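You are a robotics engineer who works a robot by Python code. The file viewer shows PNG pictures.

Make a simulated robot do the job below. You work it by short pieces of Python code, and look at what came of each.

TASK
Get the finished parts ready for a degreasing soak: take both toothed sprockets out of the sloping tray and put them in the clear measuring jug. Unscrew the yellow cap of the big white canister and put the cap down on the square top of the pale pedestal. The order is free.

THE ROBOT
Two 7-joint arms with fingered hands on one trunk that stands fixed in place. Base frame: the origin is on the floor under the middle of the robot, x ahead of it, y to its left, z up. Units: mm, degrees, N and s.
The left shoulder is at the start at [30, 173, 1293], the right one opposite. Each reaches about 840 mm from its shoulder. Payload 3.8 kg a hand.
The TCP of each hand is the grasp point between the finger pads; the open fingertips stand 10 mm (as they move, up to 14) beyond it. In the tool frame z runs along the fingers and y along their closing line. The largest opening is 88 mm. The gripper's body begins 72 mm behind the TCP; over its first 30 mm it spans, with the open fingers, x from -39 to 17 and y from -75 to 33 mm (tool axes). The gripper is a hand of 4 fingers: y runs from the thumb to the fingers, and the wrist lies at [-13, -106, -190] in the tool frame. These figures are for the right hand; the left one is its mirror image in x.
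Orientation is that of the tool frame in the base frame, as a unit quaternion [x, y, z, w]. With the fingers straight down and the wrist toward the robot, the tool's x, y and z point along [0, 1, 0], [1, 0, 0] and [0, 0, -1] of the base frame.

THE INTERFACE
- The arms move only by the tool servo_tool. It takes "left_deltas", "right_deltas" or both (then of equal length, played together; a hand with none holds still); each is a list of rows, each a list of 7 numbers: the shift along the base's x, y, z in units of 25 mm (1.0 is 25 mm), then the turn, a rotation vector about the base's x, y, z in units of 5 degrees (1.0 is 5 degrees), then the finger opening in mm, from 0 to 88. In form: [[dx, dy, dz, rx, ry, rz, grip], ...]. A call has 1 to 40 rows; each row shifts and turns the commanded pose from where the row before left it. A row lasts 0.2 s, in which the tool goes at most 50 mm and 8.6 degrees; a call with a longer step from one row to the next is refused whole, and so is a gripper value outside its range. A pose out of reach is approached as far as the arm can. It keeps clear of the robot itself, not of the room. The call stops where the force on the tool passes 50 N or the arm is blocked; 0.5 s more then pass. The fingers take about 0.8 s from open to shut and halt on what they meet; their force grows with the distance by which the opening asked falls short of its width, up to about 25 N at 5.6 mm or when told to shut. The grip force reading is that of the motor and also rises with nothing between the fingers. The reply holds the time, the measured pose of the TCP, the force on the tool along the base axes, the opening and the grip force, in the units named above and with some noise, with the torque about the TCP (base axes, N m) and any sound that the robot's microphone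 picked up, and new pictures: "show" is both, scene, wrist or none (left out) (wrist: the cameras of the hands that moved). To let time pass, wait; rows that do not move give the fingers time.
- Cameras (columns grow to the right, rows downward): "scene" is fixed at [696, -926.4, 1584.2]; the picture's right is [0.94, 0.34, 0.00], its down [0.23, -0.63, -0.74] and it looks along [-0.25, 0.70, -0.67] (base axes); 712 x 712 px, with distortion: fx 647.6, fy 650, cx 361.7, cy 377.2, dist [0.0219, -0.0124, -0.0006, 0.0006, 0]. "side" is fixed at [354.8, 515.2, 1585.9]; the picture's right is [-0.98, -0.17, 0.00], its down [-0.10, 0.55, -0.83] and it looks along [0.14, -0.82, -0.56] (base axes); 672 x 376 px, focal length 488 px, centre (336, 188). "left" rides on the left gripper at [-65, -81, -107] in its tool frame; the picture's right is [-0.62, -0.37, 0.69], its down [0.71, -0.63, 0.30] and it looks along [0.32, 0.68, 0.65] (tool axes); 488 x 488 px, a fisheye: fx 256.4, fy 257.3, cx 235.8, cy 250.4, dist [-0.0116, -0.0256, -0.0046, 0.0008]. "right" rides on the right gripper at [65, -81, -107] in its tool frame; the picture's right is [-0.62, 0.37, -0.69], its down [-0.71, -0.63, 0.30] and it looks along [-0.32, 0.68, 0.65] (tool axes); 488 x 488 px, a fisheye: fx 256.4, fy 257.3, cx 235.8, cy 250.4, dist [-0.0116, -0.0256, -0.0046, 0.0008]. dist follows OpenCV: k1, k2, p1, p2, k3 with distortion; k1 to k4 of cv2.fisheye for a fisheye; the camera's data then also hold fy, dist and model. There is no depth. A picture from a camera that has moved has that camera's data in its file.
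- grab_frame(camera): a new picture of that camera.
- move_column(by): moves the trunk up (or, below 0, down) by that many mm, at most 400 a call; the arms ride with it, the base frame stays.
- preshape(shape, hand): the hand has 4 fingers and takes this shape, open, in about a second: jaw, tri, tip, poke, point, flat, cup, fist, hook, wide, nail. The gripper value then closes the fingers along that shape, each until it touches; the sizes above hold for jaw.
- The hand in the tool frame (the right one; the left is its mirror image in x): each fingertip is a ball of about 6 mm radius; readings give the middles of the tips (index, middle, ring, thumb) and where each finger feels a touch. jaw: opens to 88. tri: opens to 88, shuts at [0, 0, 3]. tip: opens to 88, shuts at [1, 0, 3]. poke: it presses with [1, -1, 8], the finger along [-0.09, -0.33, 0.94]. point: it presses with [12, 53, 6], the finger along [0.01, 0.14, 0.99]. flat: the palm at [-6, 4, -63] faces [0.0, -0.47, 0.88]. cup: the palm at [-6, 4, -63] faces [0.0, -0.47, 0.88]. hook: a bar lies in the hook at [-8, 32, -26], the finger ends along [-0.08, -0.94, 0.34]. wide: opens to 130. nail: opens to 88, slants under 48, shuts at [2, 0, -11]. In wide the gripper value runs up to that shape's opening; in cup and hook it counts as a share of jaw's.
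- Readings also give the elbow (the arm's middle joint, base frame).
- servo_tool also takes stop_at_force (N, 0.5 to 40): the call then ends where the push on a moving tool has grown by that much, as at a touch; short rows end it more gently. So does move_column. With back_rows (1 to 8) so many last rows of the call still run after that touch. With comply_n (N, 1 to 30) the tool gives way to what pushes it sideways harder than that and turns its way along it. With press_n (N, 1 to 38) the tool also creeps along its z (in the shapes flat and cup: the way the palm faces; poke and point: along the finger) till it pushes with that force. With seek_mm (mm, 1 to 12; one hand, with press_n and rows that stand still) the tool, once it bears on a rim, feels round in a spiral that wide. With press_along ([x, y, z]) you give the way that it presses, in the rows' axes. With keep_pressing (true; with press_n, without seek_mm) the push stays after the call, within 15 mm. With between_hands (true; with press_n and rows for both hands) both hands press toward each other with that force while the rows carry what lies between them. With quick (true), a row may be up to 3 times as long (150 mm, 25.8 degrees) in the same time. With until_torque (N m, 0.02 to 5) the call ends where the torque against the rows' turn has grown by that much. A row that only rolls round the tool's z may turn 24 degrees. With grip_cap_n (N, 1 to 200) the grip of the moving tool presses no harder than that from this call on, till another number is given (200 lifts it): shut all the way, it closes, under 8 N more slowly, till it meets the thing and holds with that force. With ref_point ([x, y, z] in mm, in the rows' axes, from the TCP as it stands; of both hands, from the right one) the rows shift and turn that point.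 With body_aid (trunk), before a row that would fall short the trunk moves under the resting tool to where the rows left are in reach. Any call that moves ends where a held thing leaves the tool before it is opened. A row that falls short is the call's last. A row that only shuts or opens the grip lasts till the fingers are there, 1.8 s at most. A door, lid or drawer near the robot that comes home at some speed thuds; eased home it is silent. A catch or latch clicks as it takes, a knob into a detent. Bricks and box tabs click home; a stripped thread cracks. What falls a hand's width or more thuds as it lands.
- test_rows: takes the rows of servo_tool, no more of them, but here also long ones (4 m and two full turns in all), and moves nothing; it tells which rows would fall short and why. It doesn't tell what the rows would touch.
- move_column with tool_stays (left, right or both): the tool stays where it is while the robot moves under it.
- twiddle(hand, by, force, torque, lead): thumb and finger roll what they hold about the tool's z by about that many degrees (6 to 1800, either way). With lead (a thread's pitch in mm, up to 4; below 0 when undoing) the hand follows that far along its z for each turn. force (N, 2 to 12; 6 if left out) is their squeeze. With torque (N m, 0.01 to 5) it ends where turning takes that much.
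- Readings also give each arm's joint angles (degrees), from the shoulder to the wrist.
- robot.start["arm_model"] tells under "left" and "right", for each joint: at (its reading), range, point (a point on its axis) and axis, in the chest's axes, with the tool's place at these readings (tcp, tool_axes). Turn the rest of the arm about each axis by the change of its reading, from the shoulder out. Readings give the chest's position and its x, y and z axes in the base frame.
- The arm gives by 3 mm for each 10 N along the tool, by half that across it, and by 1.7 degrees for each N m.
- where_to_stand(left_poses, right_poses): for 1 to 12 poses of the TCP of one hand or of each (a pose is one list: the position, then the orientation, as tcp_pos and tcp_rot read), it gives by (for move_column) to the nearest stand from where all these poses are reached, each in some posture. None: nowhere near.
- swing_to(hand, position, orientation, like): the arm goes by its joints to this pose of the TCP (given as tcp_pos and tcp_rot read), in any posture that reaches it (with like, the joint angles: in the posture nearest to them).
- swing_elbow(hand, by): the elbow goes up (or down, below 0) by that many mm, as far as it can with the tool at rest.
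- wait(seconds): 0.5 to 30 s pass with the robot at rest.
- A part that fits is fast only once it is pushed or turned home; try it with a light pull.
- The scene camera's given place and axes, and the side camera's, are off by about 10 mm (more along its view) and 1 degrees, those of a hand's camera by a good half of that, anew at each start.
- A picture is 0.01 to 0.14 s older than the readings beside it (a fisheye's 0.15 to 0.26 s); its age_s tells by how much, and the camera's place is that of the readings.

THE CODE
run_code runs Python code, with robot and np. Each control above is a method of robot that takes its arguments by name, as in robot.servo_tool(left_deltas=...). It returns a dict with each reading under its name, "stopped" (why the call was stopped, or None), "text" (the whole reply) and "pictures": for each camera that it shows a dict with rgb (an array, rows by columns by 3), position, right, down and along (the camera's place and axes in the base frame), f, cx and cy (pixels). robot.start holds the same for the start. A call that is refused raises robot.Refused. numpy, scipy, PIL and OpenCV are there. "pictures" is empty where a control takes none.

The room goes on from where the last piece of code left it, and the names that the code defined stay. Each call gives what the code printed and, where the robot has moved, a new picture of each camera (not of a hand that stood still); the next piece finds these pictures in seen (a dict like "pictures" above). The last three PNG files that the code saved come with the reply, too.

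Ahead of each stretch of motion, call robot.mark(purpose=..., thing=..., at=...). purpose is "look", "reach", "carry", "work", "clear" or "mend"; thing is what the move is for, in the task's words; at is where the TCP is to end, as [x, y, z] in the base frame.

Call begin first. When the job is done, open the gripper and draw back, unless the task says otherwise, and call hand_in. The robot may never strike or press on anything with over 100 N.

Request:
begin()

```text
The code runs in /workdir/runs/start0.
time: 0.0
left_tcp_pos: [489.8, -40.5, 1280.6]
left_tcp_rot: [0.707, 0.707, 0.001, 0.0]
left_ft_force: [0.3, -0.3, -0.1]
left_moment: [0.01, -0.01, -0.02]
left_grip_width: 87.6
left_finger_force: 0.0
left_shape: jaw
left_fingertips: [[-4.6, 49.1, 1.9], [9.1, 50.0, 2.9], [22.8, 49.7, 0.4], [0.4, -50.4, 0.5]]
left_joint angles: [-38.5, 28.6, -4.4, 102.4, -56.3, 40.4, 70.1]
left_elbow: [177.2, 158.2, 1580.8]
right_tcp_pos: [297.4, -355.8, 1247.7]
right_tcp_rot: [0.706, 0.708, 0.0, 0.0]
right_ft_force: [-0.5, 0.3, 1.1]
right_moment: [0.02, -0.02, 0.01]
right_grip_width: 87.5
right_finger_force: 0.0
right_shape: jaw
right_fingertips: [[5.6, 49.0, 1.7], [-8.7, 50.1, 3.0], [-23.0, 50.4, 0.1], [0.2, -50.7, 0.9]]
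right_joint angles: [25.9, -18.7, -10.8, 137.6, 14.3, 20.9, -55.7]
right_elbow: [-34.9, -259.2, 1599.3]
trunk travel left (down, up): [-300.0, 290.0]
chest position: [-0.0, -1.0, 1292.5]
chest axes: [[1.0, 0.0002, -0.0002], [-0.0002, 1.0, 0.0001], [0.0002, -0.0001, 1.0]]
at 0 s; pictures: scene, right, left, side
```

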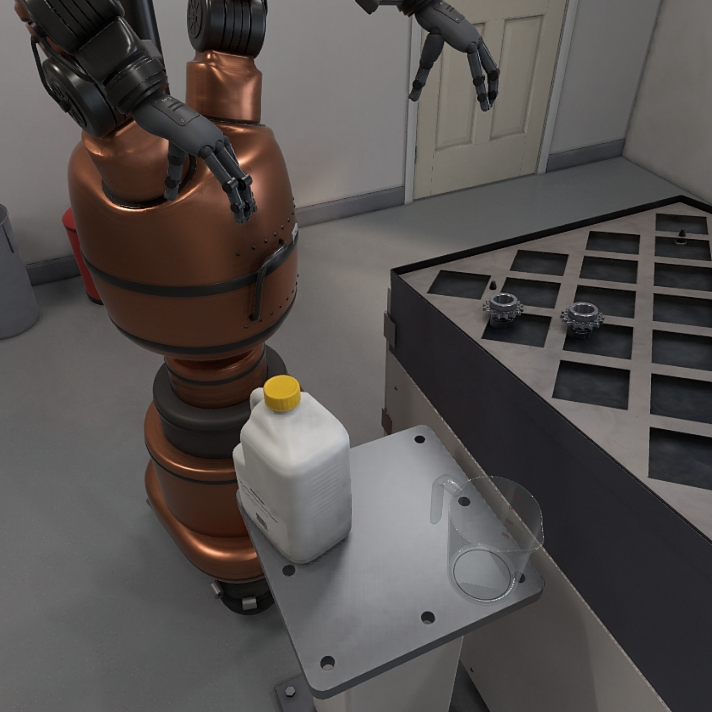

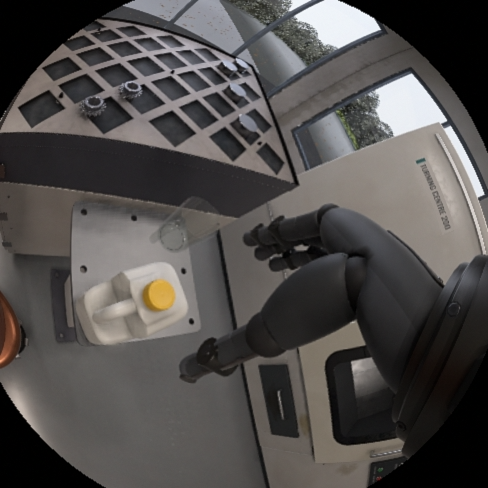

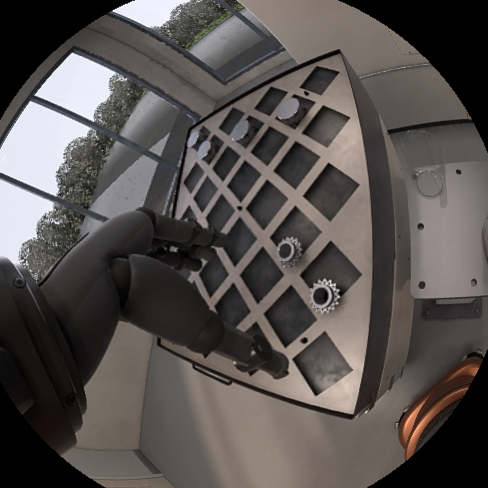

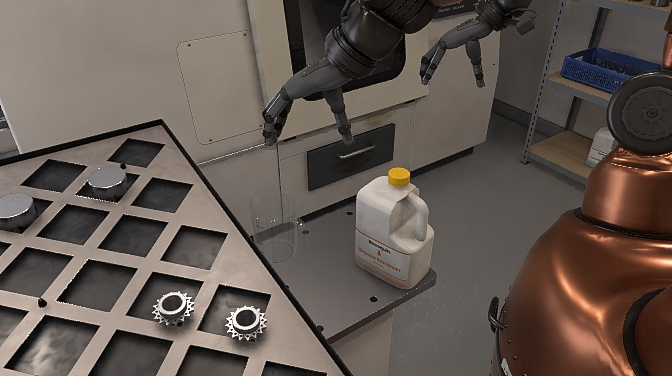

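```python
import numpy as np, cv2, os, json
from PIL import Image
st=robot.start
for k,v in st.items():
    if k=='pictures':
        for c,p in v.items():
            print(c,{a:(b if a!='rgb' else b.shape) for a,b in p.items()})
    elif k!='text': print(k,v)
print(os.getcwd(), os.listdir('.'))
```

```text
stopped None
time 0.0
left_tcp_pos [489.8, -40.5, 1280.6]
left_tcp_rot [0.707, 0.707, 0.001, 0.0]
left_ft_force [0.3, -0.3, -0.1]
left_moment [0.01, -0.01, -0.02]
left_grip_width 87.6
left_finger_force 0.0
left_shape jaw
left_fingertips [[-4.6, 49.1, 1.9], [9.1, 50.0, 2.9], [22.8, 49.7, 0.4], [0.4, -50.4, 0.5]]
left_joint angles [-38.5, 28.6, -4.4, 102.4, -56.3, 40.4, 70.1]
left_elbow [177.2, 158.2, 1580.8]
right_tcp_pos [297.4, -355.8, 1247.7]
right_tcp_rot [0.706, 0.708, 0.0, 0.0]
right_ft_force [-0.5, 0.3, 1.1]
right_moment [0.02, -0.02, 0.01]
right_grip_width 87.5
right_finger_force 0.0
right_shape jaw
right_fingertips [[5.6, 49.0, 1.7], [-8.7, 50.1, 3.0], [-23.0, 50.4, 0.1], [0.2, -50.7, 0.9]]
right_joint angles [25.9, -18.7, -10.8, 137.6, 14.3, 20.9, -55.7]
right_elbow [-34.9, -259.2, 1599.3]
trunk travel left (down, up) [-300.0, 290.0]
chest position [-0.0, -1.0, 1292.5]
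chest axes [[1.0, 0.0002, -0.0002], [-0.0002, 1.0, 0.0001], [0.0002, -0.0001, 1.0]]
scene {'position': array([ 696. , -926.4, 1584.2]), 'right': array([0.9413, 0.3375, 0.    ]), 'down': array([ 0.226 , -0.6303, -0.7427]), 'along': array([-0.2507,  0.6991, -0.6696]), 'f': 647.6, 'cx': 361.7, 'cy': 377.2, 'fy': 650.0, 'dist': array([ 0.0219, -0.0124, -0.0006,  0.0006,  0.    ]), 'model': 'radial', 'age_s': 0.1, 'rgb': (712, 712, 3)}
right {'position': array([ 215.2, -289.8, 1353.6]), 'right': array([ 0.3687, -0.6205,  0.6921]), 'down': array([-0.6304, -0.714 , -0.3043]), 'along': array([ 0.683 , -0.3241, -0.6545]), 'f': 256.4, 'cx': 235.8, 'cy': 250.4, 'fy': 257.3, 'dist': array([-0.0116, -0.0256, -0.0046,  0.0008]), 'model': 'fisheye', 'age_s': 0.208, 'rgb': (488, 488, 3)}
left {'position': array([ 409.3, -105.3, 1385.9]), 'right': array([-0.369 , -0.6214, -0.6912]), 'down': array([-0.6316,  0.7132, -0.304 ]), 'along': array([ 0.6819,  0.3244, -0.6556]), 'f': 256.4, 'cx': 235.8, 'cy': 250.4, 'fy': 257.3, 'dist': array([-0.0116, -0.0256, -0.0046,  0.0008]), 'model': 'fisheye', 'age_s': 0.249, 'rgb': (488, 488, 3)}
side {'position': array([ 354.8,  515.2, 1585.9]), 'right': array([-0.9846, -0.1749,  0.    ]), 'down': array([-0.0978,  0.5503, -0.8292]), 'along': array([ 0.145 , -0.8164, -0.5589]), 'f': 488.1, 'cx': 336.0, 'cy': 188.0, 'age_s': 0.089, 'rgb': (376, 672, 3)}
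arm_model {'left': {'at': [-38.53, 28.63, -4.39, 102.43, -56.31, 40.4, 70.05], 'range': [[-129.0, 129.0], [-84.0, 118.0], [-147.0, 147.0], [2.0, 147.0], [-164.0, 164.0], [-115.0, 115.0], [-172.0, 172.0]], 'point': [[29.8, 119.3, -148.3], [29.8, 173.6, 0.3], [66.0, 175.6, 89.9], [176.6, 158.3, 289.1], [255.6, 96.2, 273.8], [384.0, -27.2, 177.7], [426.1, -27.2, 121.8]], 'axis': [[-0.0002, 0.343, 0.9394], [0.6229, 0.7349, -0.2682], [-0.3747, -0.0207, -0.9269], [0.5685, 0.7846, -0.2473], [-0.6346, 0.6096, 0.4751], [0.7509, 0.3411, 0.5655], [-0.6017, 0.0003, 0.7988]], 'slides': [False, False, False, False, False, False, False], 'tcp': [489.9, -39.8, -12.2], 'tool_axes': [[0.0002, 1.0, -0.0002], [1.0, -0.0002, -0.0002], [-0.0002, -0.0003, -1.0]]}, 'right': {'at': [25.94, -18.67, -10.77, 137.56, 14.33, 20.85, -55.73], 'range': [[-129.0, 129.0], [-84.0, 118.0], [-147.0, 147.0], [2.0, 147.0], [-164.0, 164.0], [-115.0, 115.0], [-172.0, 172.0]], 'point': [[29.8, -119.1, -148.3], [29.8, -173.3, 0.3], [1.9, -192.0, 91.0], [-36.3, -258.6, 306.2], [45.4, -308.3, 271.6], [191.5, -367.9, 145.0], [233.6, -368.0, 89.0]], 'axis': [[0.0002, 0.3428, -0.9394], [0.4374, 0.8448, 0.3084], [-0.288, -0.1932, 0.9379], [0.5889, 0.7366, 0.3326], [0.7222, -0.2947, -0.6258], [0.6604, 0.563, 0.4969], [0.6016, -0.0006, -0.7989]], 'slides': [False, False, False, False, False, False, False], 'tcp': [297.4, -355.5, -44.9], 'tool_axes': [[0.0003, 1.0, -0.0005], [1.0, -0.0003, -0.0003], [-0.0003, -0.0005, -1.0]]}}
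/workdir/runs/start0 ['now.json', '.link', '.new', '.mark', '.shown', 'printed.txt', 'pics']
at 0 s; pictures: none, as the robot has not moved
```

```python
from scipy.spatial.transform import Rotation as Rot
from scipy.optimize import least_squares
P0=st['pictures']
def camR(p): return np.array([p['right'],p['down'],p['along']])
def K(p): return np.array([[p['f'],0,p['cx']],[0,p.get('fy',p['f']),p['cy']],[0,0,1.]])
def proj(p,X):
    X=np.atleast_2d(np.array(X,float)); Y=(X-p['position'])@camR(p).T
    if p.get('model')=='fisheye':
        r=np.hypot(Y[:,0],Y[:,1]); th=np.arctan2(r,Y[:,2]); k=p['dist']
        td=th*(1+k[0]*th**2+k[1]*th**4+k[2]*th**6+k[3]*th**8)
        u=np.c_[Y[:,0]/r*td,Y[:,1]/r*td]
        return np.c_[u[:,0]*p['f']+p['cx'],u[:,1]*p['fy']+p['cy']]
    d=np.array(p.get('dist',np.zeros(5)),float)
    return cv2.projectPoints(Y,np.zeros(3),np.zeros(3),K(p),d)[0].reshape(-1,2)
def ray(p,uv):
    uv=np.array(uv,float)
    if p.get('model')=='fisheye':
        a=(uv[0]-p['cx'])/p['f']; b=(uv[1]-p['cy'])/p['fy']; td=np.hypot(a,b); k=p['dist']; th=td
        for i in range(30):
            f=th*(1+k[0]*th**2+k[1]*th**4+k[2]*th**6+k[3]*th**8)-td
            df=1+3*k[0]*th**2+5*k[1]*th**4+7*k[2]*th**6+9*k[3]*th**8
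            th-=f/df
        v=np.array([a/td*np.sin(th),b/td*np.sin(th),np.cos(th)])
    else:
        d=np.array(p.get('dist',np.zeros(5)),float)
        n=cv2.undistortPoints(uv.reshape(1,1,2),K(p),d).ravel(); v=np.array([n[0],n[1],1.])
    v=camR(p).T@v
    return v/np.linalg.norm(v)
def tri(obs):
    A=np.zeros((3,3));b=np.zeros(3)
    for p,uv in obs:
        v=ray(p,uv);M=np.eye(3)-np.outer(v,v);A+=M;b+=M@p['position']
    X=np.linalg.solve(A,b)
    return X,[np.round(proj(p,X)[0]-uv,1).tolist() for p,uv in obs]
def onz(p,uv,z):
    v=ray(p,uv);return p['position']+v*(z-p['position'][2])/v[2]
def crop(p,box,s,name,pts=None,gamma=1.0,grid=True):
    im=p['rgb'] if isinstance(p,dict) else p
    x0,y0,x1,y1=box
    c=im[y0:y1,x0:x1]
    if gamma!=1: c=(255*(c/255.)**gamma).astype(np.uint8)
    c=cv2.resize(c,None,fx=s,fy=s,interpolation=cv2.INTER_CUBIC).copy()
    if grid:
        step=10 if s>=6 else 20 if s>=3 else 50
        for x in range((x0//step+1)*step,x1,step):
            X=int((x-x0+.5)*s);cv2.line(c,(X,0),(X,8),(255,255,0),1);cv2.putText(c,str(x),(X-12,20),0,.38,(255,255,0),1)
        for y in range((y0//step+1)*step,y1,step):
            Y=int((y-y0+.5)*s);cv2.line(c,(0,Y),(8,Y),(255,255,0),1);cv2.putText(c,str(y),(10,Y+4),0,.38,(255,255,0),1)
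    if pts is not None:
        for q in pts:
            cv2.circle(c,(int(round((q[0]-x0+.5)*s)),int(round((q[1]-y0+.5)*s))),1,(255,0,0),-1)
    if name: Image.fromarray(c).save(name)
    return c
crop(P0['scene'],(210,350,570,712),3,'a.png',gamma=.8)
crop(P0['side'],(220,140,460,360),4,'b.png',gamma=.8)
crop(P0['right'],(40,170,250,370),5,'c.png',gamma=.8)
```

```text
at 0 s; pictures: a.png, b.png, c.png
```

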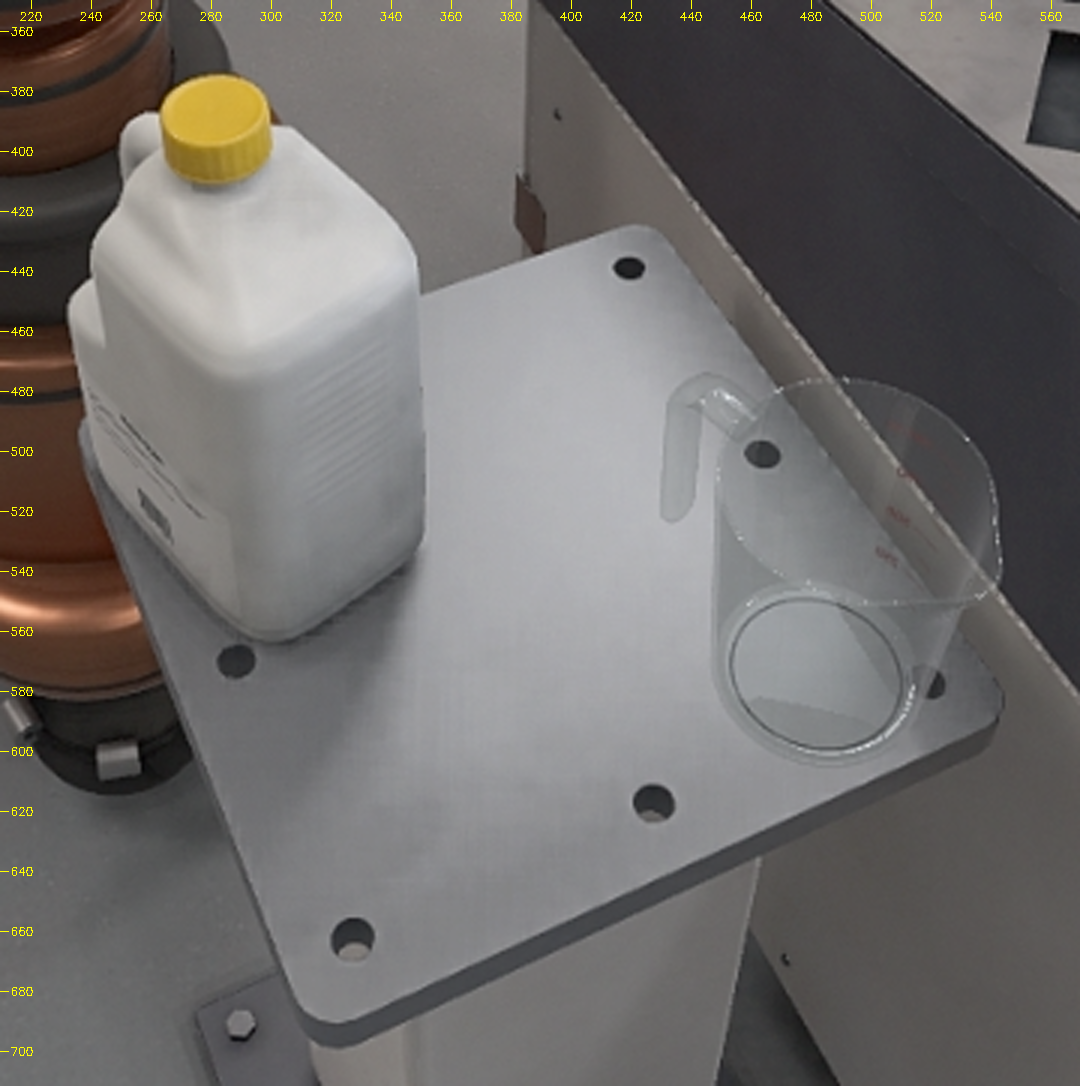

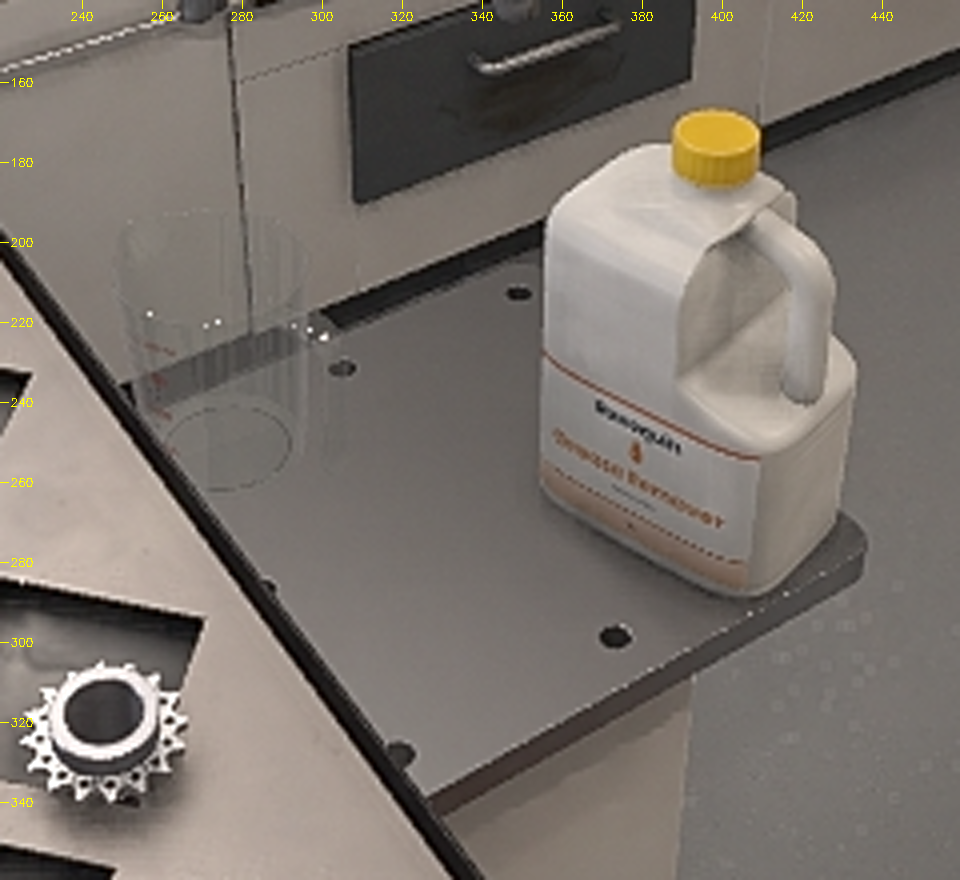

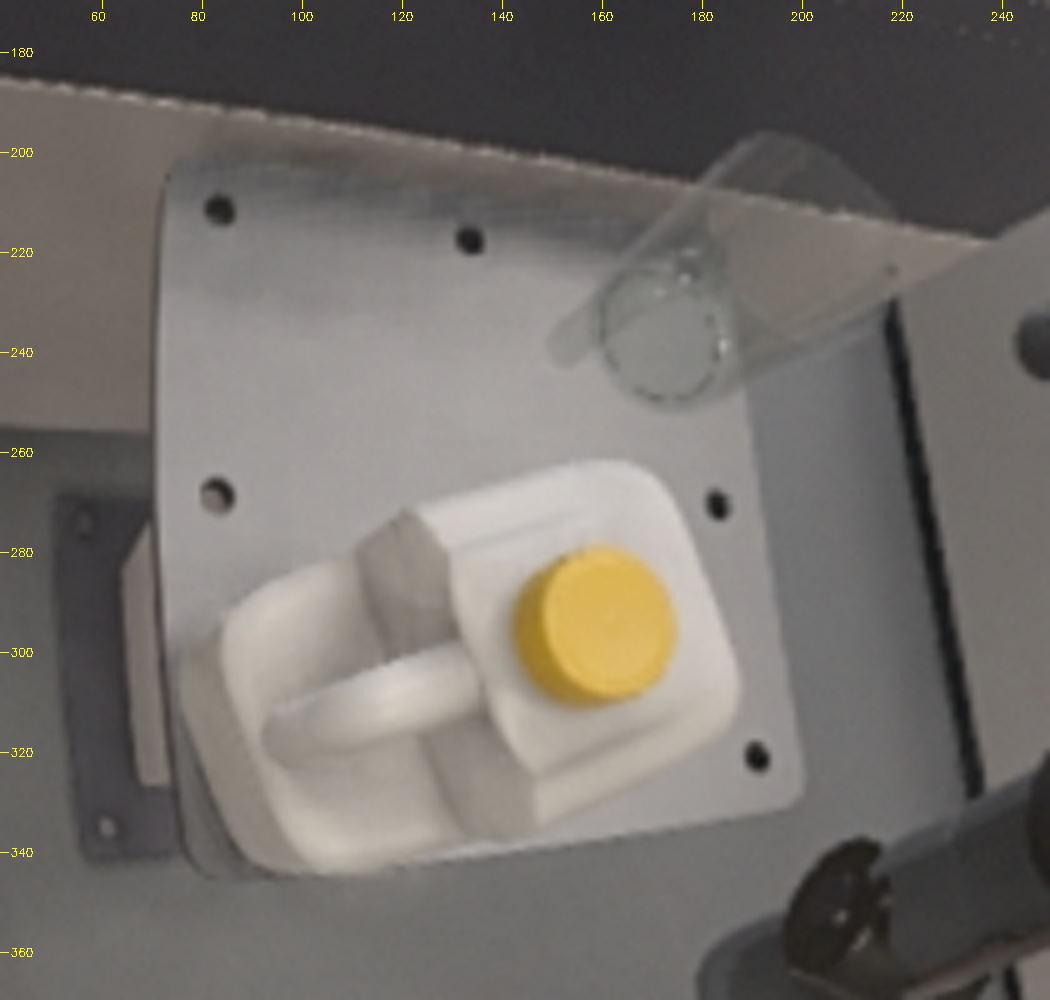

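```python
crop(P0['scene'],(420,230,640,380),5,'a.png',gamma=.8)
crop(P0['side'],(110,240,300,376),6,'b.png',gamma=.8)
crop(P0['left'],(250,110,488,420),4,'c.png',gamma=.8)
```

```text
at 0 s; pictures: a.png, b.png, c.png
```

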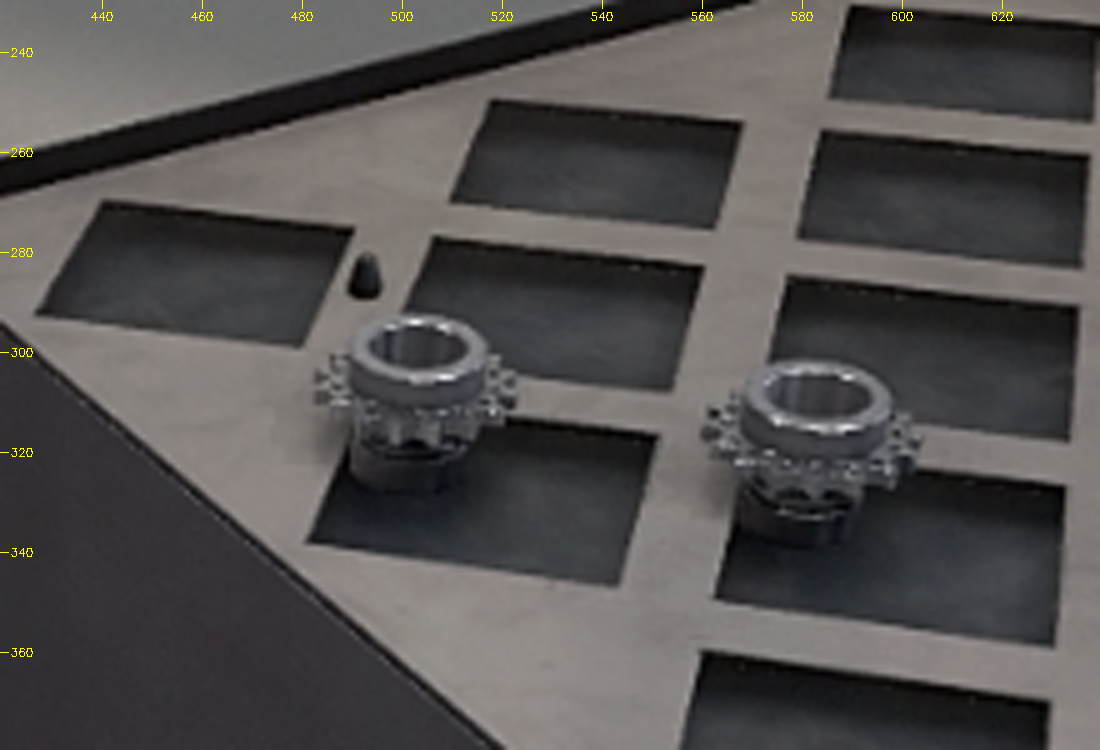

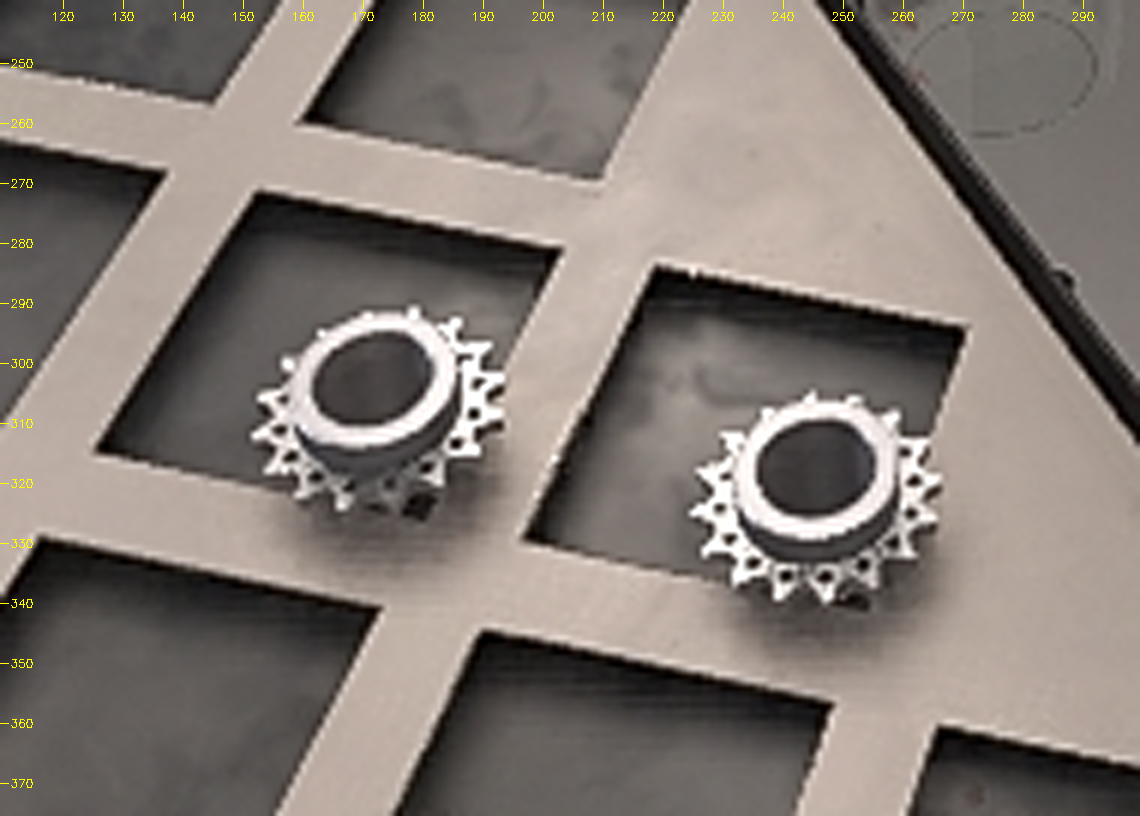

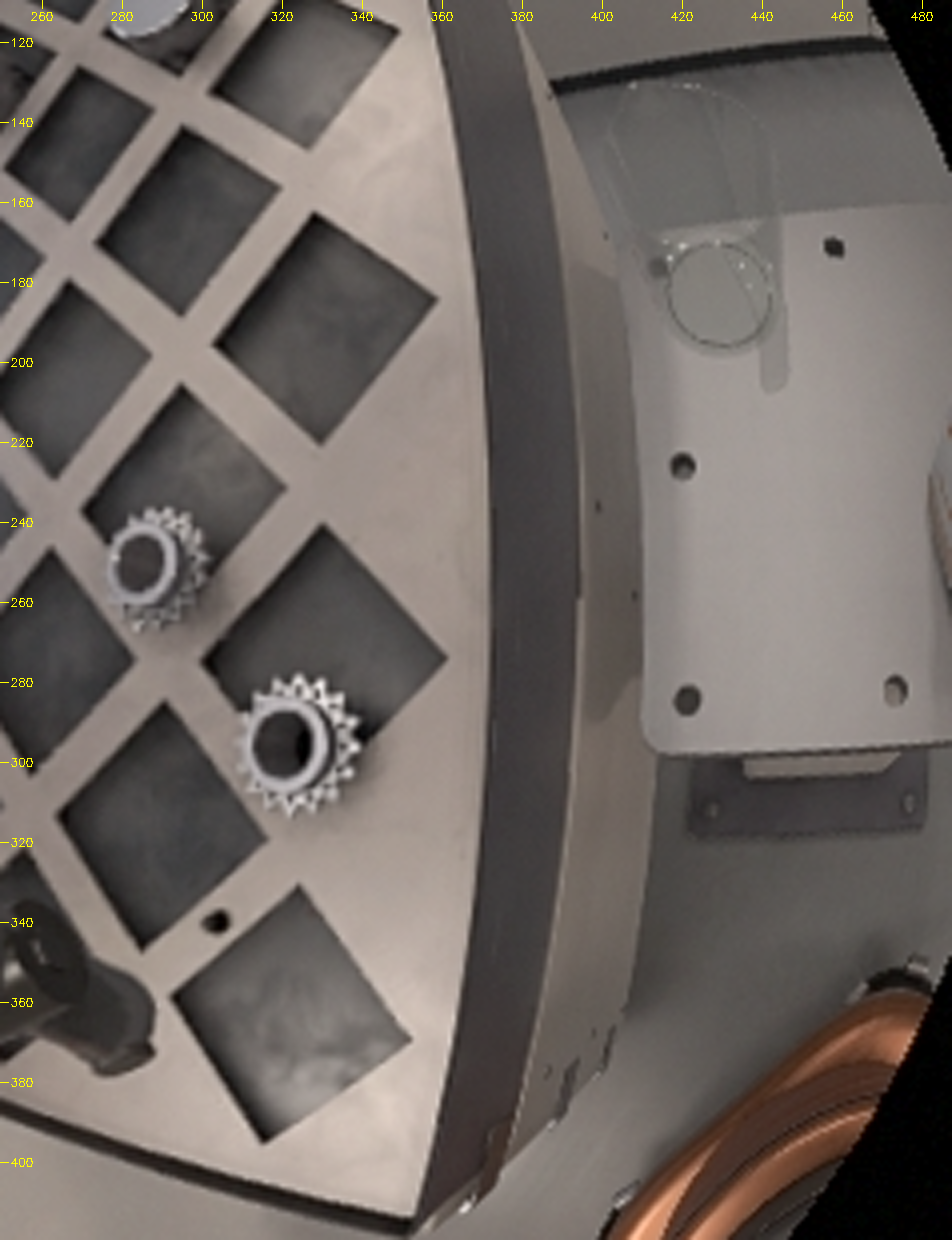

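```python
def cc(x0,y0,s): return lambda X,Y:(x0+X/s-.5,y0+Y/s-.5)
sa=cc(210,350,3); sb=cc(220,140,4); rc=cc(40,170,5); lc=cc(250,110,4); sa2=cc(420,230,5); sb2=cc(110,240,6)
OB={
'H1':{'scene':sa(629,268),'side':sb(399,753),'right':rc(220,209),'left':lc(687,700)},
'H2':{'scene':sa(762,454),'right':rc(470,240),'left':lc(683,465)},
'H3':{'scene':sa(927,684),'left':lc(658,267)},
'H4':{'scene':sa(653,803),'side':sb(342,368),'right':rc(717,504),'left':lc(834,247)},
'H5':{'scene':sa(353,939),'side':sb(518,293),'right':rc(757,756)},
'H8':{'side':sb(615,636),'right':rc(217,495),'left':lc(896,690)},
'Ax':{'scene':sa2(619,586),'side':sb2(654,266),'left':lc(324,524)},
'Am':{'scene':sa2(306,542),'side':sb2(969,326),'left':lc(447,657)},
'Ap':{'scene':sa2(660,435),'side':sb2(524,540),'left':lc(203,661)},
'Bx':{'scene':sa2(1055,647),'side':sb2(254,191),'left':lc(182,384)},
'Bm':{'scene':sa2(715,598),'side':sb2(565,248),'left':lc(287,487)},
'Bp':{'scene':sa2(1066,486),'side':sb2(95,451),'left':lc(81,511)},
'Cx':{'scene':sa2(672,391),'side':sb2(480,630),'left':lc(165,701)},
'Cm':{'side':sb2(835,704),'left':lc(268,838)},
'Cp':{'scene':sa2(704,266),'left':lc(58,817)},
'Cn':{'scene':sa2(432,236),'left':lc(143,951)},
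'Dx':{'scene':sa2(303,347),'side':sb2(938,725),'left':lc(299,885)},
'Dm':{'scene':sa2(36,313),'left':lc(412,1040)},
'Dp':{'scene':sa2(355,228),'left':lc(172,996)},
'Dn':{'scene':sa2(104,200),'left':lc(265,1143)},
'Em':{'scene':sa2(699,650),'side':sb2(602,182),'left':lc(320,444)},
'cap':{'scene':sa(215,112),'side':sb(716,132),'right':rc(609,623)},
'S1':{'scene':sa2(419,348),'side':sb2(816,467),'left':lc(283,745)},
'S2':{'scene':sa2(817,396),'side':sb2(373,378),'left':lc(142,564)},
'jugb':{'scene':sa(815,674),'side':sb(227,448),'right':rc(661,337),'left':lc(719,293)},
}
for k,o in OB.items():
    X,r=tri([(P0[c],uv) for c,uv in o.items()]); print(k,X.round(1),r)
crop(P0['right'],(10,10,310,190),4,'a.png',gamma=.8)
```

```text
H1 [ 521.9 -165.4  746.7] [[-4.5, -2.7], [-4.4, 2.2], [1.8, 0.8], [1.1, 0.3]]
H2 [ 631.5 -267.9  739.4] [[-1.3, -0.2], [1.2, 0.5], [-0.9, 1.0]]
H3 [ 737.6 -376.9  742.1] [[-1.1, 0.2], [-0.5, -0.2]]
H4 [ 625.7 -479.4  747.2] [[-3.6, -3.0], [-3.3, 1.5], [1.4, 1.0], [0.9, 0.3]]
H5 [ 520.1 -583.9  747.8] [[-3.9, -2.8], [-2.6, 1.2], [1.1, 1.2]]
H8 [ 412.6 -267.1  756.2] [[-2.1, 0.2], [0.5, -0.3], [1.5, 1.6]]
Ax [690.1 -82.7 933.5] [[-5.2, -1.1], [-4.6, 1.2], [1.2, -1.8]]
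Am [591.3 -82.5 925.6] [[-4.7, -1.6], [-5.3, 1.2], [1.9, -1.1]]
Ap [691.5  15.7 923.5] [[-5.0, -0.9], [-5.0, 1.0], [1.1, -1.6]]
Bx [819.1 -82.2 944.1] [[-5.0, -0.8], [-4.2, 1.1], [1.1, -1.8]]
Bm [719.3 -82.6 936.7] [[-5.1, -1.2], [-5.0, 1.0], [1.6, -1.5]]
Bp [820.   15.7 934.8] [[-4.9, -0.8], [-4.9, 1.1], [1.2, -1.8]]
Cx [691.8  46.1 921.7] [[-5.0, -1.2], [-5.3, 1.3], [1.3, -1.8]]
Cm [585.4  46.5 921.3] [[-2.6, -1.1], [1.4, 1.7]]
Cp [699.5 156.4 901.1] [[-1.2, 0.8], [-1.0, -0.4]]
Cn [599.5 154.2 894.3] [[-1.1, 0.5], [-0.9, -0.4]]
Dx [563.5  46.2 910.8] [[-5.0, -1.6], [-6.0, 1.4], [1.6, -1.3]]
Dm [469.   52.6 895. ] [[-2.1, 0.4], [-1.6, -0.9]]
Dp [569.3 154.9 890.5] [[-1.5, 0.7], [-1.2, -0.6]]
Dn [469.7 154.5 882.3] [[-1.8, 0.5], [-1.4, -0.8]]
Em [ 718.8 -111.2  938.6] [[-4.4, -1.4], [-5.0, 0.6], [2.1, -0.9]]
cap [ 384.4 -387.1 1019.2] [[-5.9, -2.4], [-3.1, 1.9], [1.3, -0.1]]
S1 [608.5   0.  951.7] [[-4.9, -1.7], [-5.5, 1.5], [1.9, -1.7]]
S2 [ 7.369e+02 -9.000e-01  9.625e+02] [[-4.8, -1.1], [-4.8, 1.2], [1.4, -1.8]]
jugb [ 680.9 -389.2  745.9] [[-4.1, -2.7], [-3.6, 1.4], [1.3, 0.8], [1.0, 0.1]]
at 0 s; pictures: a.png
```

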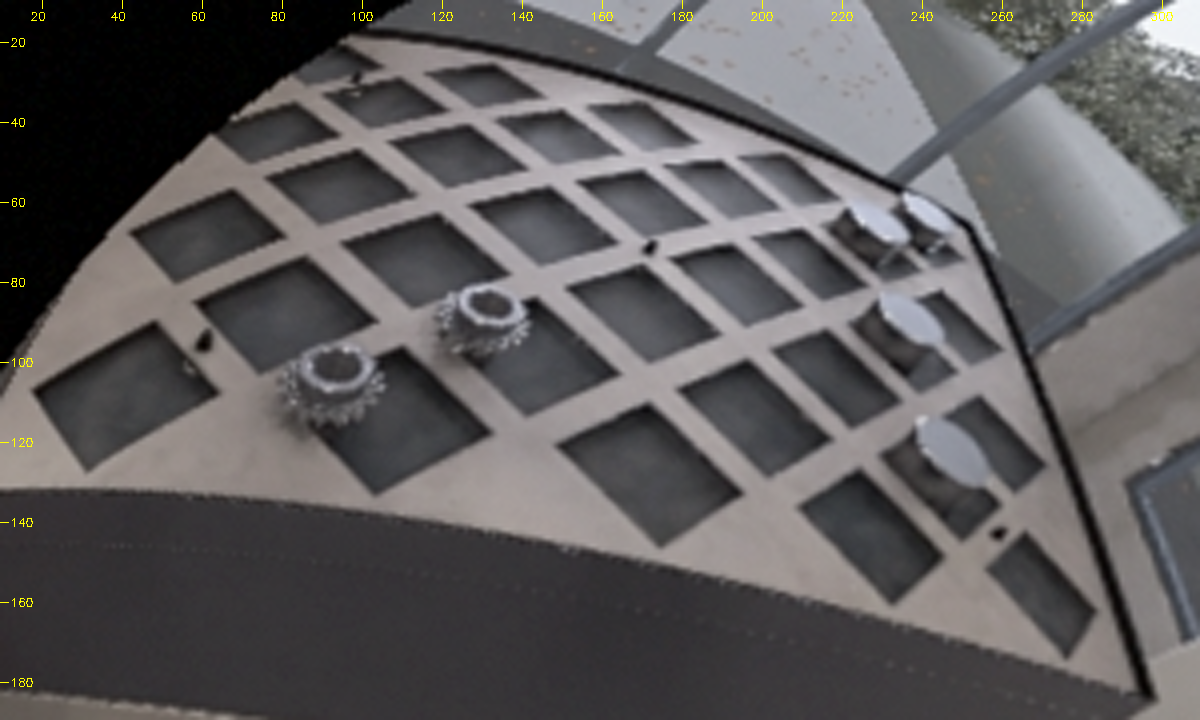

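```python
rc2=cc(10,10,4)
add={'Ax':rc2(493,433),'Am':rc2(376,496),'Ap':rc2(405,346),'Bx':rc2(620,372),'Bm':rc2(528,417),'Bp':rc2(537,297),'Cx':rc2(377,322),'Cm':rc2(260,375),'Cp':rc2(307,255),'Cn':rc2(193,302),
'Dx':rc2(220,394),'Dm':rc2(87,472),'Dp':rc2(156,320),'Dn':rc2(33,392),'Em':rc2(555,445),'S1':rc2(338,367),'S2':rc2(490,304)}
for k,v in add.items(): OB[k]['right']=v
def tips(r,h):
    R=Rot.from_quat(r[h+'_tcp_rot']); return R.apply(np.array(r[h+'_fingertips']))+np.array(r[h+'_tcp_pos'])
TL=tips(st,'left');TR=tips(st,'right');print(TL,TR)
a=crop(P0['scene'],(150,150,270,240),6,None,proj(P0['scene'],TR),gamma=.6)
b=crop(P0['scene'],(395,40,515,130),6,None,proj(P0['scene'],TL),gamma=.6)
c=crop(P0['side'],(250,75,370,165),6,None,proj(P0['side'],TL),gamma=.6)
d=crop(P0['side'],(400,20,520,110),6,None,proj(P0['side'],TR),gamma=.6)
Image.fromarray(np.vstack([np.hstack([a,b]),np.hstack([c,d])])).save('a.png')
a=crop(P0['right'],(160,200,320,400),4,None,proj(P0['right'],TR),gamma=.6)
b=crop(P0['left'],(150,200,310,400),4,None,proj(P0['left'],TL),gamma=.6)
Image.fromarray(np.hstack([a,b])).save('b.png')
print(proj(P0['scene'],TR),proj(P0['scene'],TL),proj(P0['side'],TL),proj(P0['side'],TR),proj(P0['right'],TR),proj(P0['left'],TL))
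```

```text
[[ 538.9026429   -45.0973571  1278.76294575]
 [ 539.80404272  -31.39595728 1277.78359836]
 [ 539.50049325  -17.69950675 1280.30254667]
 [ 439.40075723  -40.09924277 1280.02927971]] [[ 346.38396239 -350.06140882 1246.        ]
 [ 347.52441052 -364.35823987 1244.7       ]
 [ 347.86486186 -378.657334   1247.6       ]
 [ 246.69963709 -355.74342343 1246.8       ]]
[[239.91524959 203.52839055]
 [234.86222539 210.65550564]
 [228.46515303 214.27189423]
 [158.81255453 190.83533927]] [[474.93959047 100.59276563]
 [477.74328827  97.96271609]
 [479.92647361  92.58456529]
 [403.98129089  89.72442512]] [[274.0207339  134.66405622]
 [270.52743356 140.04645975]
 [267.60234759 143.31538262]
 [346.59980662 141.81951459]] [[423.03670839  82.49790176]
 [422.5727994   80.24727513]
 [422.77163266  75.95209872]
 [478.73299771  84.56126777]] [[251.89145832 240.48927669]
 [262.8510504  254.47643641]
 [277.04602014 266.67744454]
 [191.73322282 373.90773898]] [[219.73746427 241.24372568]
 [208.91898447 254.79051861]
 [195.64718439 267.26582622]
 [280.77411503 375.34677229]]
at 0 s; pictures: a.png, b.png
```

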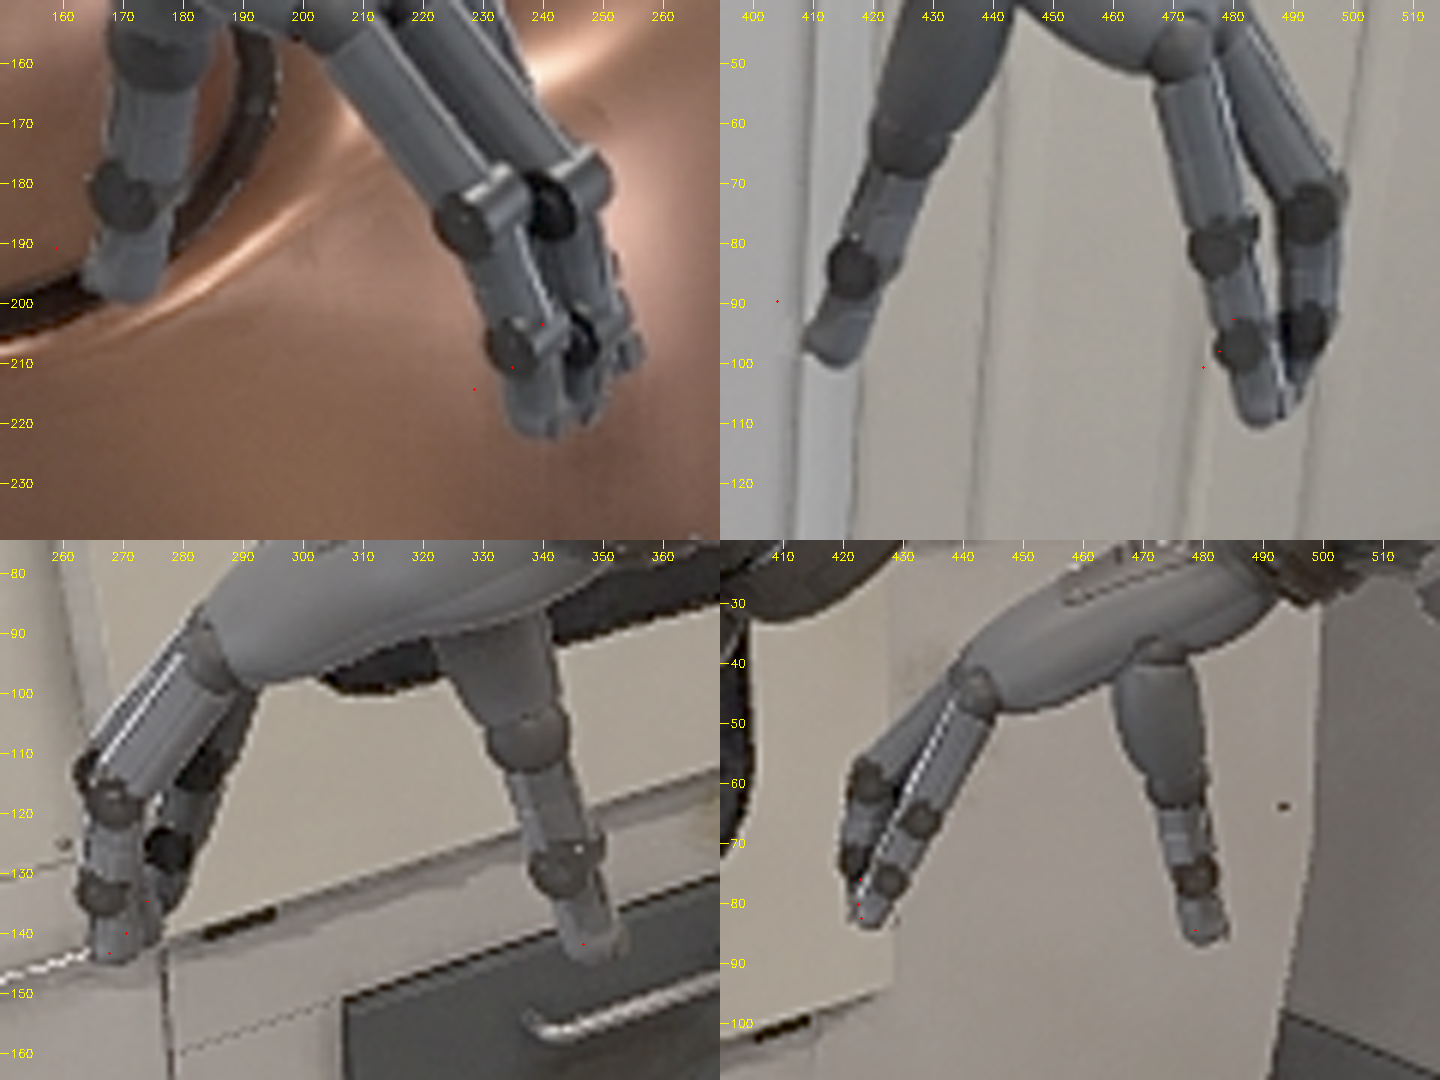

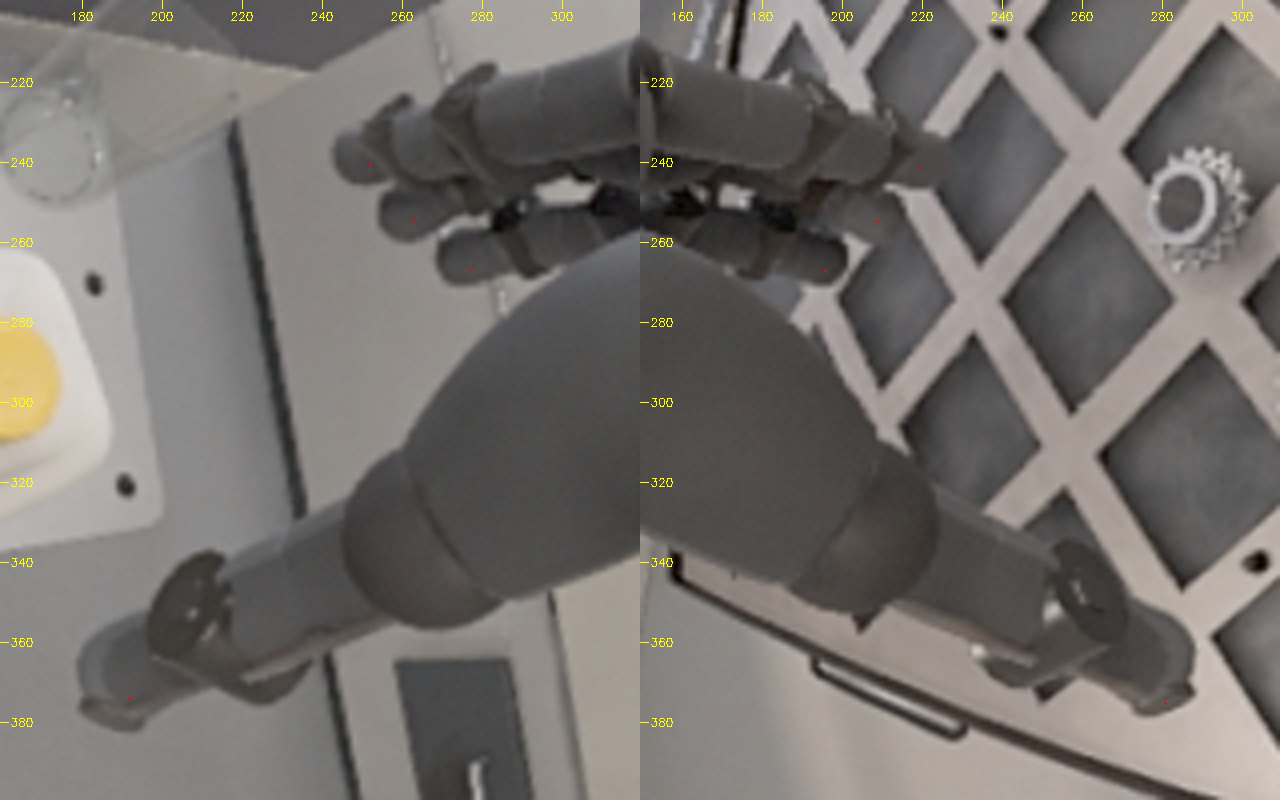

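```python
KN=[('scene',TR[3],(169.8,195.3),1.2),('scene',TR[2],(238.3,217.8),1.2),('scene',TL[3],(413.3,96.7),1.2),('scene',TL[0],(484.2,106.7),1.2),
('side',TL[3],(347.5,140.8),1.2),('side',TL[2],(268.3,141.2),1.2),('side',TR[3],(479.7,83.2),1.2),('side',TR[0],(424.2,80.8),1.2),
('right',TR[0],(248.8,238.5),2),('right',TR[1],(260.8,253),2),('right',TR[2],(275.8,263.8),2),('right',TR[3],(189,367.5),5),
('left',TL[0],(220,239.5),2),('left',TL[1],(209,254),2),('left',TL[2],(194.5,264),2),('left',TL[3],(279,365),5)]
CAMS=['scene','side','right','left']
def adj(p,d):
    q=dict(p); R=camR(p); Rn=Rot.from_rotvec(np.radians(d[3:])).as_matrix().T@R
    q['position']=p['position']+R.T@d[:3]; q['right'],q['down'],q['along']=Rn; return q
keys=list(OB)
X0=np.array([tri([(P0[c],uv) for c,uv in OB[k].items()])[0] for k in keys])
def res(x):
    D={c:x[6*i:6*i+6] for i,c in enumerate(CAMS)}; Q={c:adj(P0[c],D[c]) for c in CAMS}; X=x[24:].reshape(-1,3); r=[]
    for k,Xk in zip(keys,X):
        for c,uv in OB[k].items(): r+=list((proj(Q[c],Xk)[0]-uv)/(0.4 if k not in('H3','jugb') else 1))
    for c,Xk,uv,s in KN: r+=list((proj(Q[c],Xk)[0]-uv)/s)
    for c in CAMS:
        s=np.array([6,6,10,.6,.6,.6]) if c in('scene','side') else np.array([3,3,4,.4,.4,.4])
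        r+=list(D[c]/s)
    z=np.array([X[keys.index(k)][2] for k in keys if k[0]=='H']); r+=list((z-z.mean())/.3)
    return np.array(r)
sol=least_squares(res,np.r_[np.zeros(24),X0.ravel()])
DC={c:sol.x[6*i:6*i+6] for i,c in enumerate(CAMS)}
for c in CAMS: print(c,DC[c].round(2))
def fix(c,p): return adj(p,DC[c])
Q0={c:fix(c,P0[c]) for c in CAMS}
XP={}
for k,o in OB.items():
    X,r=tri([(Q0[c],uv) for c,uv in o.items()]); XP[k]=X; print(k,X.round(1),r)
for c,Xk,uv,s in KN: print(c,(proj(Q0[c],Xk)[0]-uv).round(1))
```

```text
scene [-2.18  1.3   0.62  0.5  -0.58 -0.36]
side [-0.5   2.98 -1.04  0.03 -0.15  0.15]
right [ 1.02  0.04 -4.39 -0.34  0.21  0.14]
left [ 1.3   1.13 -8.5  -0.13 -0.1   0.14]
H1 [ 516.3 -164.5  751.5] [[0.3, -0.3], [-0.1, 0.2], [0.1, 0.2], [0.2, 0.0]]
H2 [ 620.5 -269.4  751.8] [[0.2, -0.2], [0.1, 0.2], [-0.1, 0.2]]
H3 [ 725.8 -375.   751.2] [[-0.3, 0.1], [-0.1, -0.1]]
H4 [ 620.5 -478.1  751.1] [[0.1, -0.2], [-0.0, 0.1], [0.1, 0.1], [0.0, 0.0]]
H5 [ 516.5 -582.8  750.6] [[0.2, 0.0], [0.1, -0.0], [-0.0, 0.0]]
H8 [ 411.4 -269.   751. ] [[0.1, 0.0], [0.1, 0.0], [-0.1, 0.1]]
Ax [682.5 -79.  937.9] [[-0.4, 0.1], [0.2, 0.2], [-0.4, -0.1], [0.2, 0.0]]
Am [584.4 -79.8 929.8] [[0.1, -0.0], [-0.3, -0.2], [0.3, 0.1], [-0.2, -0.0]]
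Ap [683.6  19.  928.9] [[-0.0, 0.4], [0.3, -0.3], [-0.4, -0.1], [-0.2, 0.0]]
Bx [810.6 -77.4 949.2] [[-0.3, -0.2], [0.3, 0.4], [-0.6, 0.1], [0.4, 0.4]]
Bm [711.8 -79.2 941.5] [[-0.2, 0.1], [-0.3, -0.2], [0.1, -0.1], [-0.3, 0.0]]
Bp [811.2  19.5 940.3] [[-0.1, 0.3], [0.2, 0.0], [-0.1, -0.2], [-0.1, -0.2]]
Cx [683.3  49.8 926.8] [[-0.3, 0.1], [0.3, 0.4], [-0.1, -0.0], [0.3, -0.2]]
Cm [585.2  48.5 917.7] [[-0.5, -0.3], [0.2, 0.3], [-0.1, 0.1]]
Cp [683.1 147.2 917.9] [[-0.2, 0.1], [-0.1, -0.3], [-0.2, 0.0]]
Cn [584.9 145.4 910.9] [[0.3, -0.2], [0.2, 0.1], [-0.0, 0.1]]
Dx [555.7  49.2 915.5] [[-0.1, 0.0], [-0.1, 0.2], [0.2, 0.1], [0.2, -0.2]]
Dm [457.1  47.6 907.8] [[-0.3, 0.2], [-0.1, -0.0], [0.1, -0.1]]
Dp [555.3 145.8 907.4] [[-0.0, -0.1], [-0.1, -0.1], [-0.1, 0.1]]
Dn [457.7 145.1 898.7] [[0.1, 0.1], [0.3, -0.2], [-0.2, -0.2]]
Em [ 711.5 -107.7  943.2] [[0.5, -0.2], [-0.5, -0.5], [0.6, 0.5], [-0.2, 0.1]]
cap [ 380.8 -387.2 1021. ] [[-0.4, 0.1], [0.0, 0.0], [0.1, -0.3]]
S1 [601.2   2.8 956.1] [[0.1, 0.0], [-0.1, 0.1], [0.4, -0.3], [-0.2, -0.2]]
S2 [728.6   3.2 967.6] [[0.0, -0.1], [0.3, 0.2], [-0.2, 0.1], [0.2, 0.1]]
jugb [ 675.2 -387.8  750.3] [[0.1, 0.2], [-0.0, -0.1], [-0.2, -0.2], [0.2, -0.1]]
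scene [-0.3 -0.3]
scene [0.2 0.7]
scene [ 0.6 -1.3]
scene [ 0.6 -0.4]
side [ 0.6 -0.9]
side [1.  0.4]
side [ 0.2 -0.3]
side [0.  0.2]
right [0.3 0.6]
right [-0.9 -0.3]
right [-1.9  0.9]
right [1.6 1. ]
left [-0.9  0.1]
left [-0.2 -1.4]
left [1.7 0.6]
left [-2.6  0.5]
at 0 s; pictures: none, as the robot has not moved
```

```python
T=np.array([XP[k] for k in XP if k[0] in 'ABCDE' and len(k)==2])
c0=T.mean(0); n=np.linalg.svd(T-c0)[2][2]; n*=np.sign(n[2]); NT=n; print('tray normal',n,np.degrees(np.arccos(n[2])),'res',((T-c0)@n).round(1))
for k in('S1','S2'): print(k,(XP[k]-c0)@n)
def circ(c,r,n=(0,0,1),N=48):
    n=np.array(n,float);a=np.cross(n,[0,1,0]);a/=np.linalg.norm(a);b=np.cross(n,a);t=np.linspace(0,2*np.pi,N,endpoint=False)
    return np.array(c)+r*(np.outer(np.cos(t),a)+np.outer(np.sin(t),b))
def around(p,X,h,s,pts=None,gamma=.8):
    u=proj(p,X)[0];H,W=p['rgb'].shape[:2]
    x0=int(np.clip(u[0]-h,0,W-2*h));y0=int(np.clip(u[1]-h,0,H-2*h))
    return crop(p,(x0,y0,x0+2*h,y0+2*h),s,None,None if pts is None else proj(p,pts),gamma)
ims=[]
for k in('S1','S2'):
    S=XP[k]
    pts=np.vstack([circ(S,22.5,NT,24),circ(S-NT*14,34.5,NT,24),circ(S-NT*42,21,NT,24)])
    ims.append(np.hstack([around(Q0[c],S-NT*15,30,8,pts) for c in ('scene','side','left')]))
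Image.fromarray(np.vstack(ims)).save('a.png')
ims=[]
for k in('S1','S2'):
    S=XP[k]
    ims.append(np.hstack([around(Q0[c],S-NT*15,30,8,None,.6) for c in ('scene','side','right')]))
Image.fromarray(np.vstack(ims)).save('b.png')
C=XP['cap']
pts=np.vstack([circ(C,21,N=24),circ(C-[0,0,22],21,N=24)])
Image.fromarray(np.hstack([around(Q0[c],C-[0,0,15],30,8,pts) for c in ('scene','side','right')])).save('c.png')
```

```text
tray normal [-0.08550338  0.08802353  0.99244195] 7.048818378418105 res [-0.2  0.1 -0.6  0.2  0.8 -0.2  0.1 -0.7 -0.2  1.1 -0.4  0.3  0.2 -0.2
 -0. ]
S1 31.945769209730503
S2 32.49169613604612
at 0 s; pictures: a.png, b.png, c.png
```

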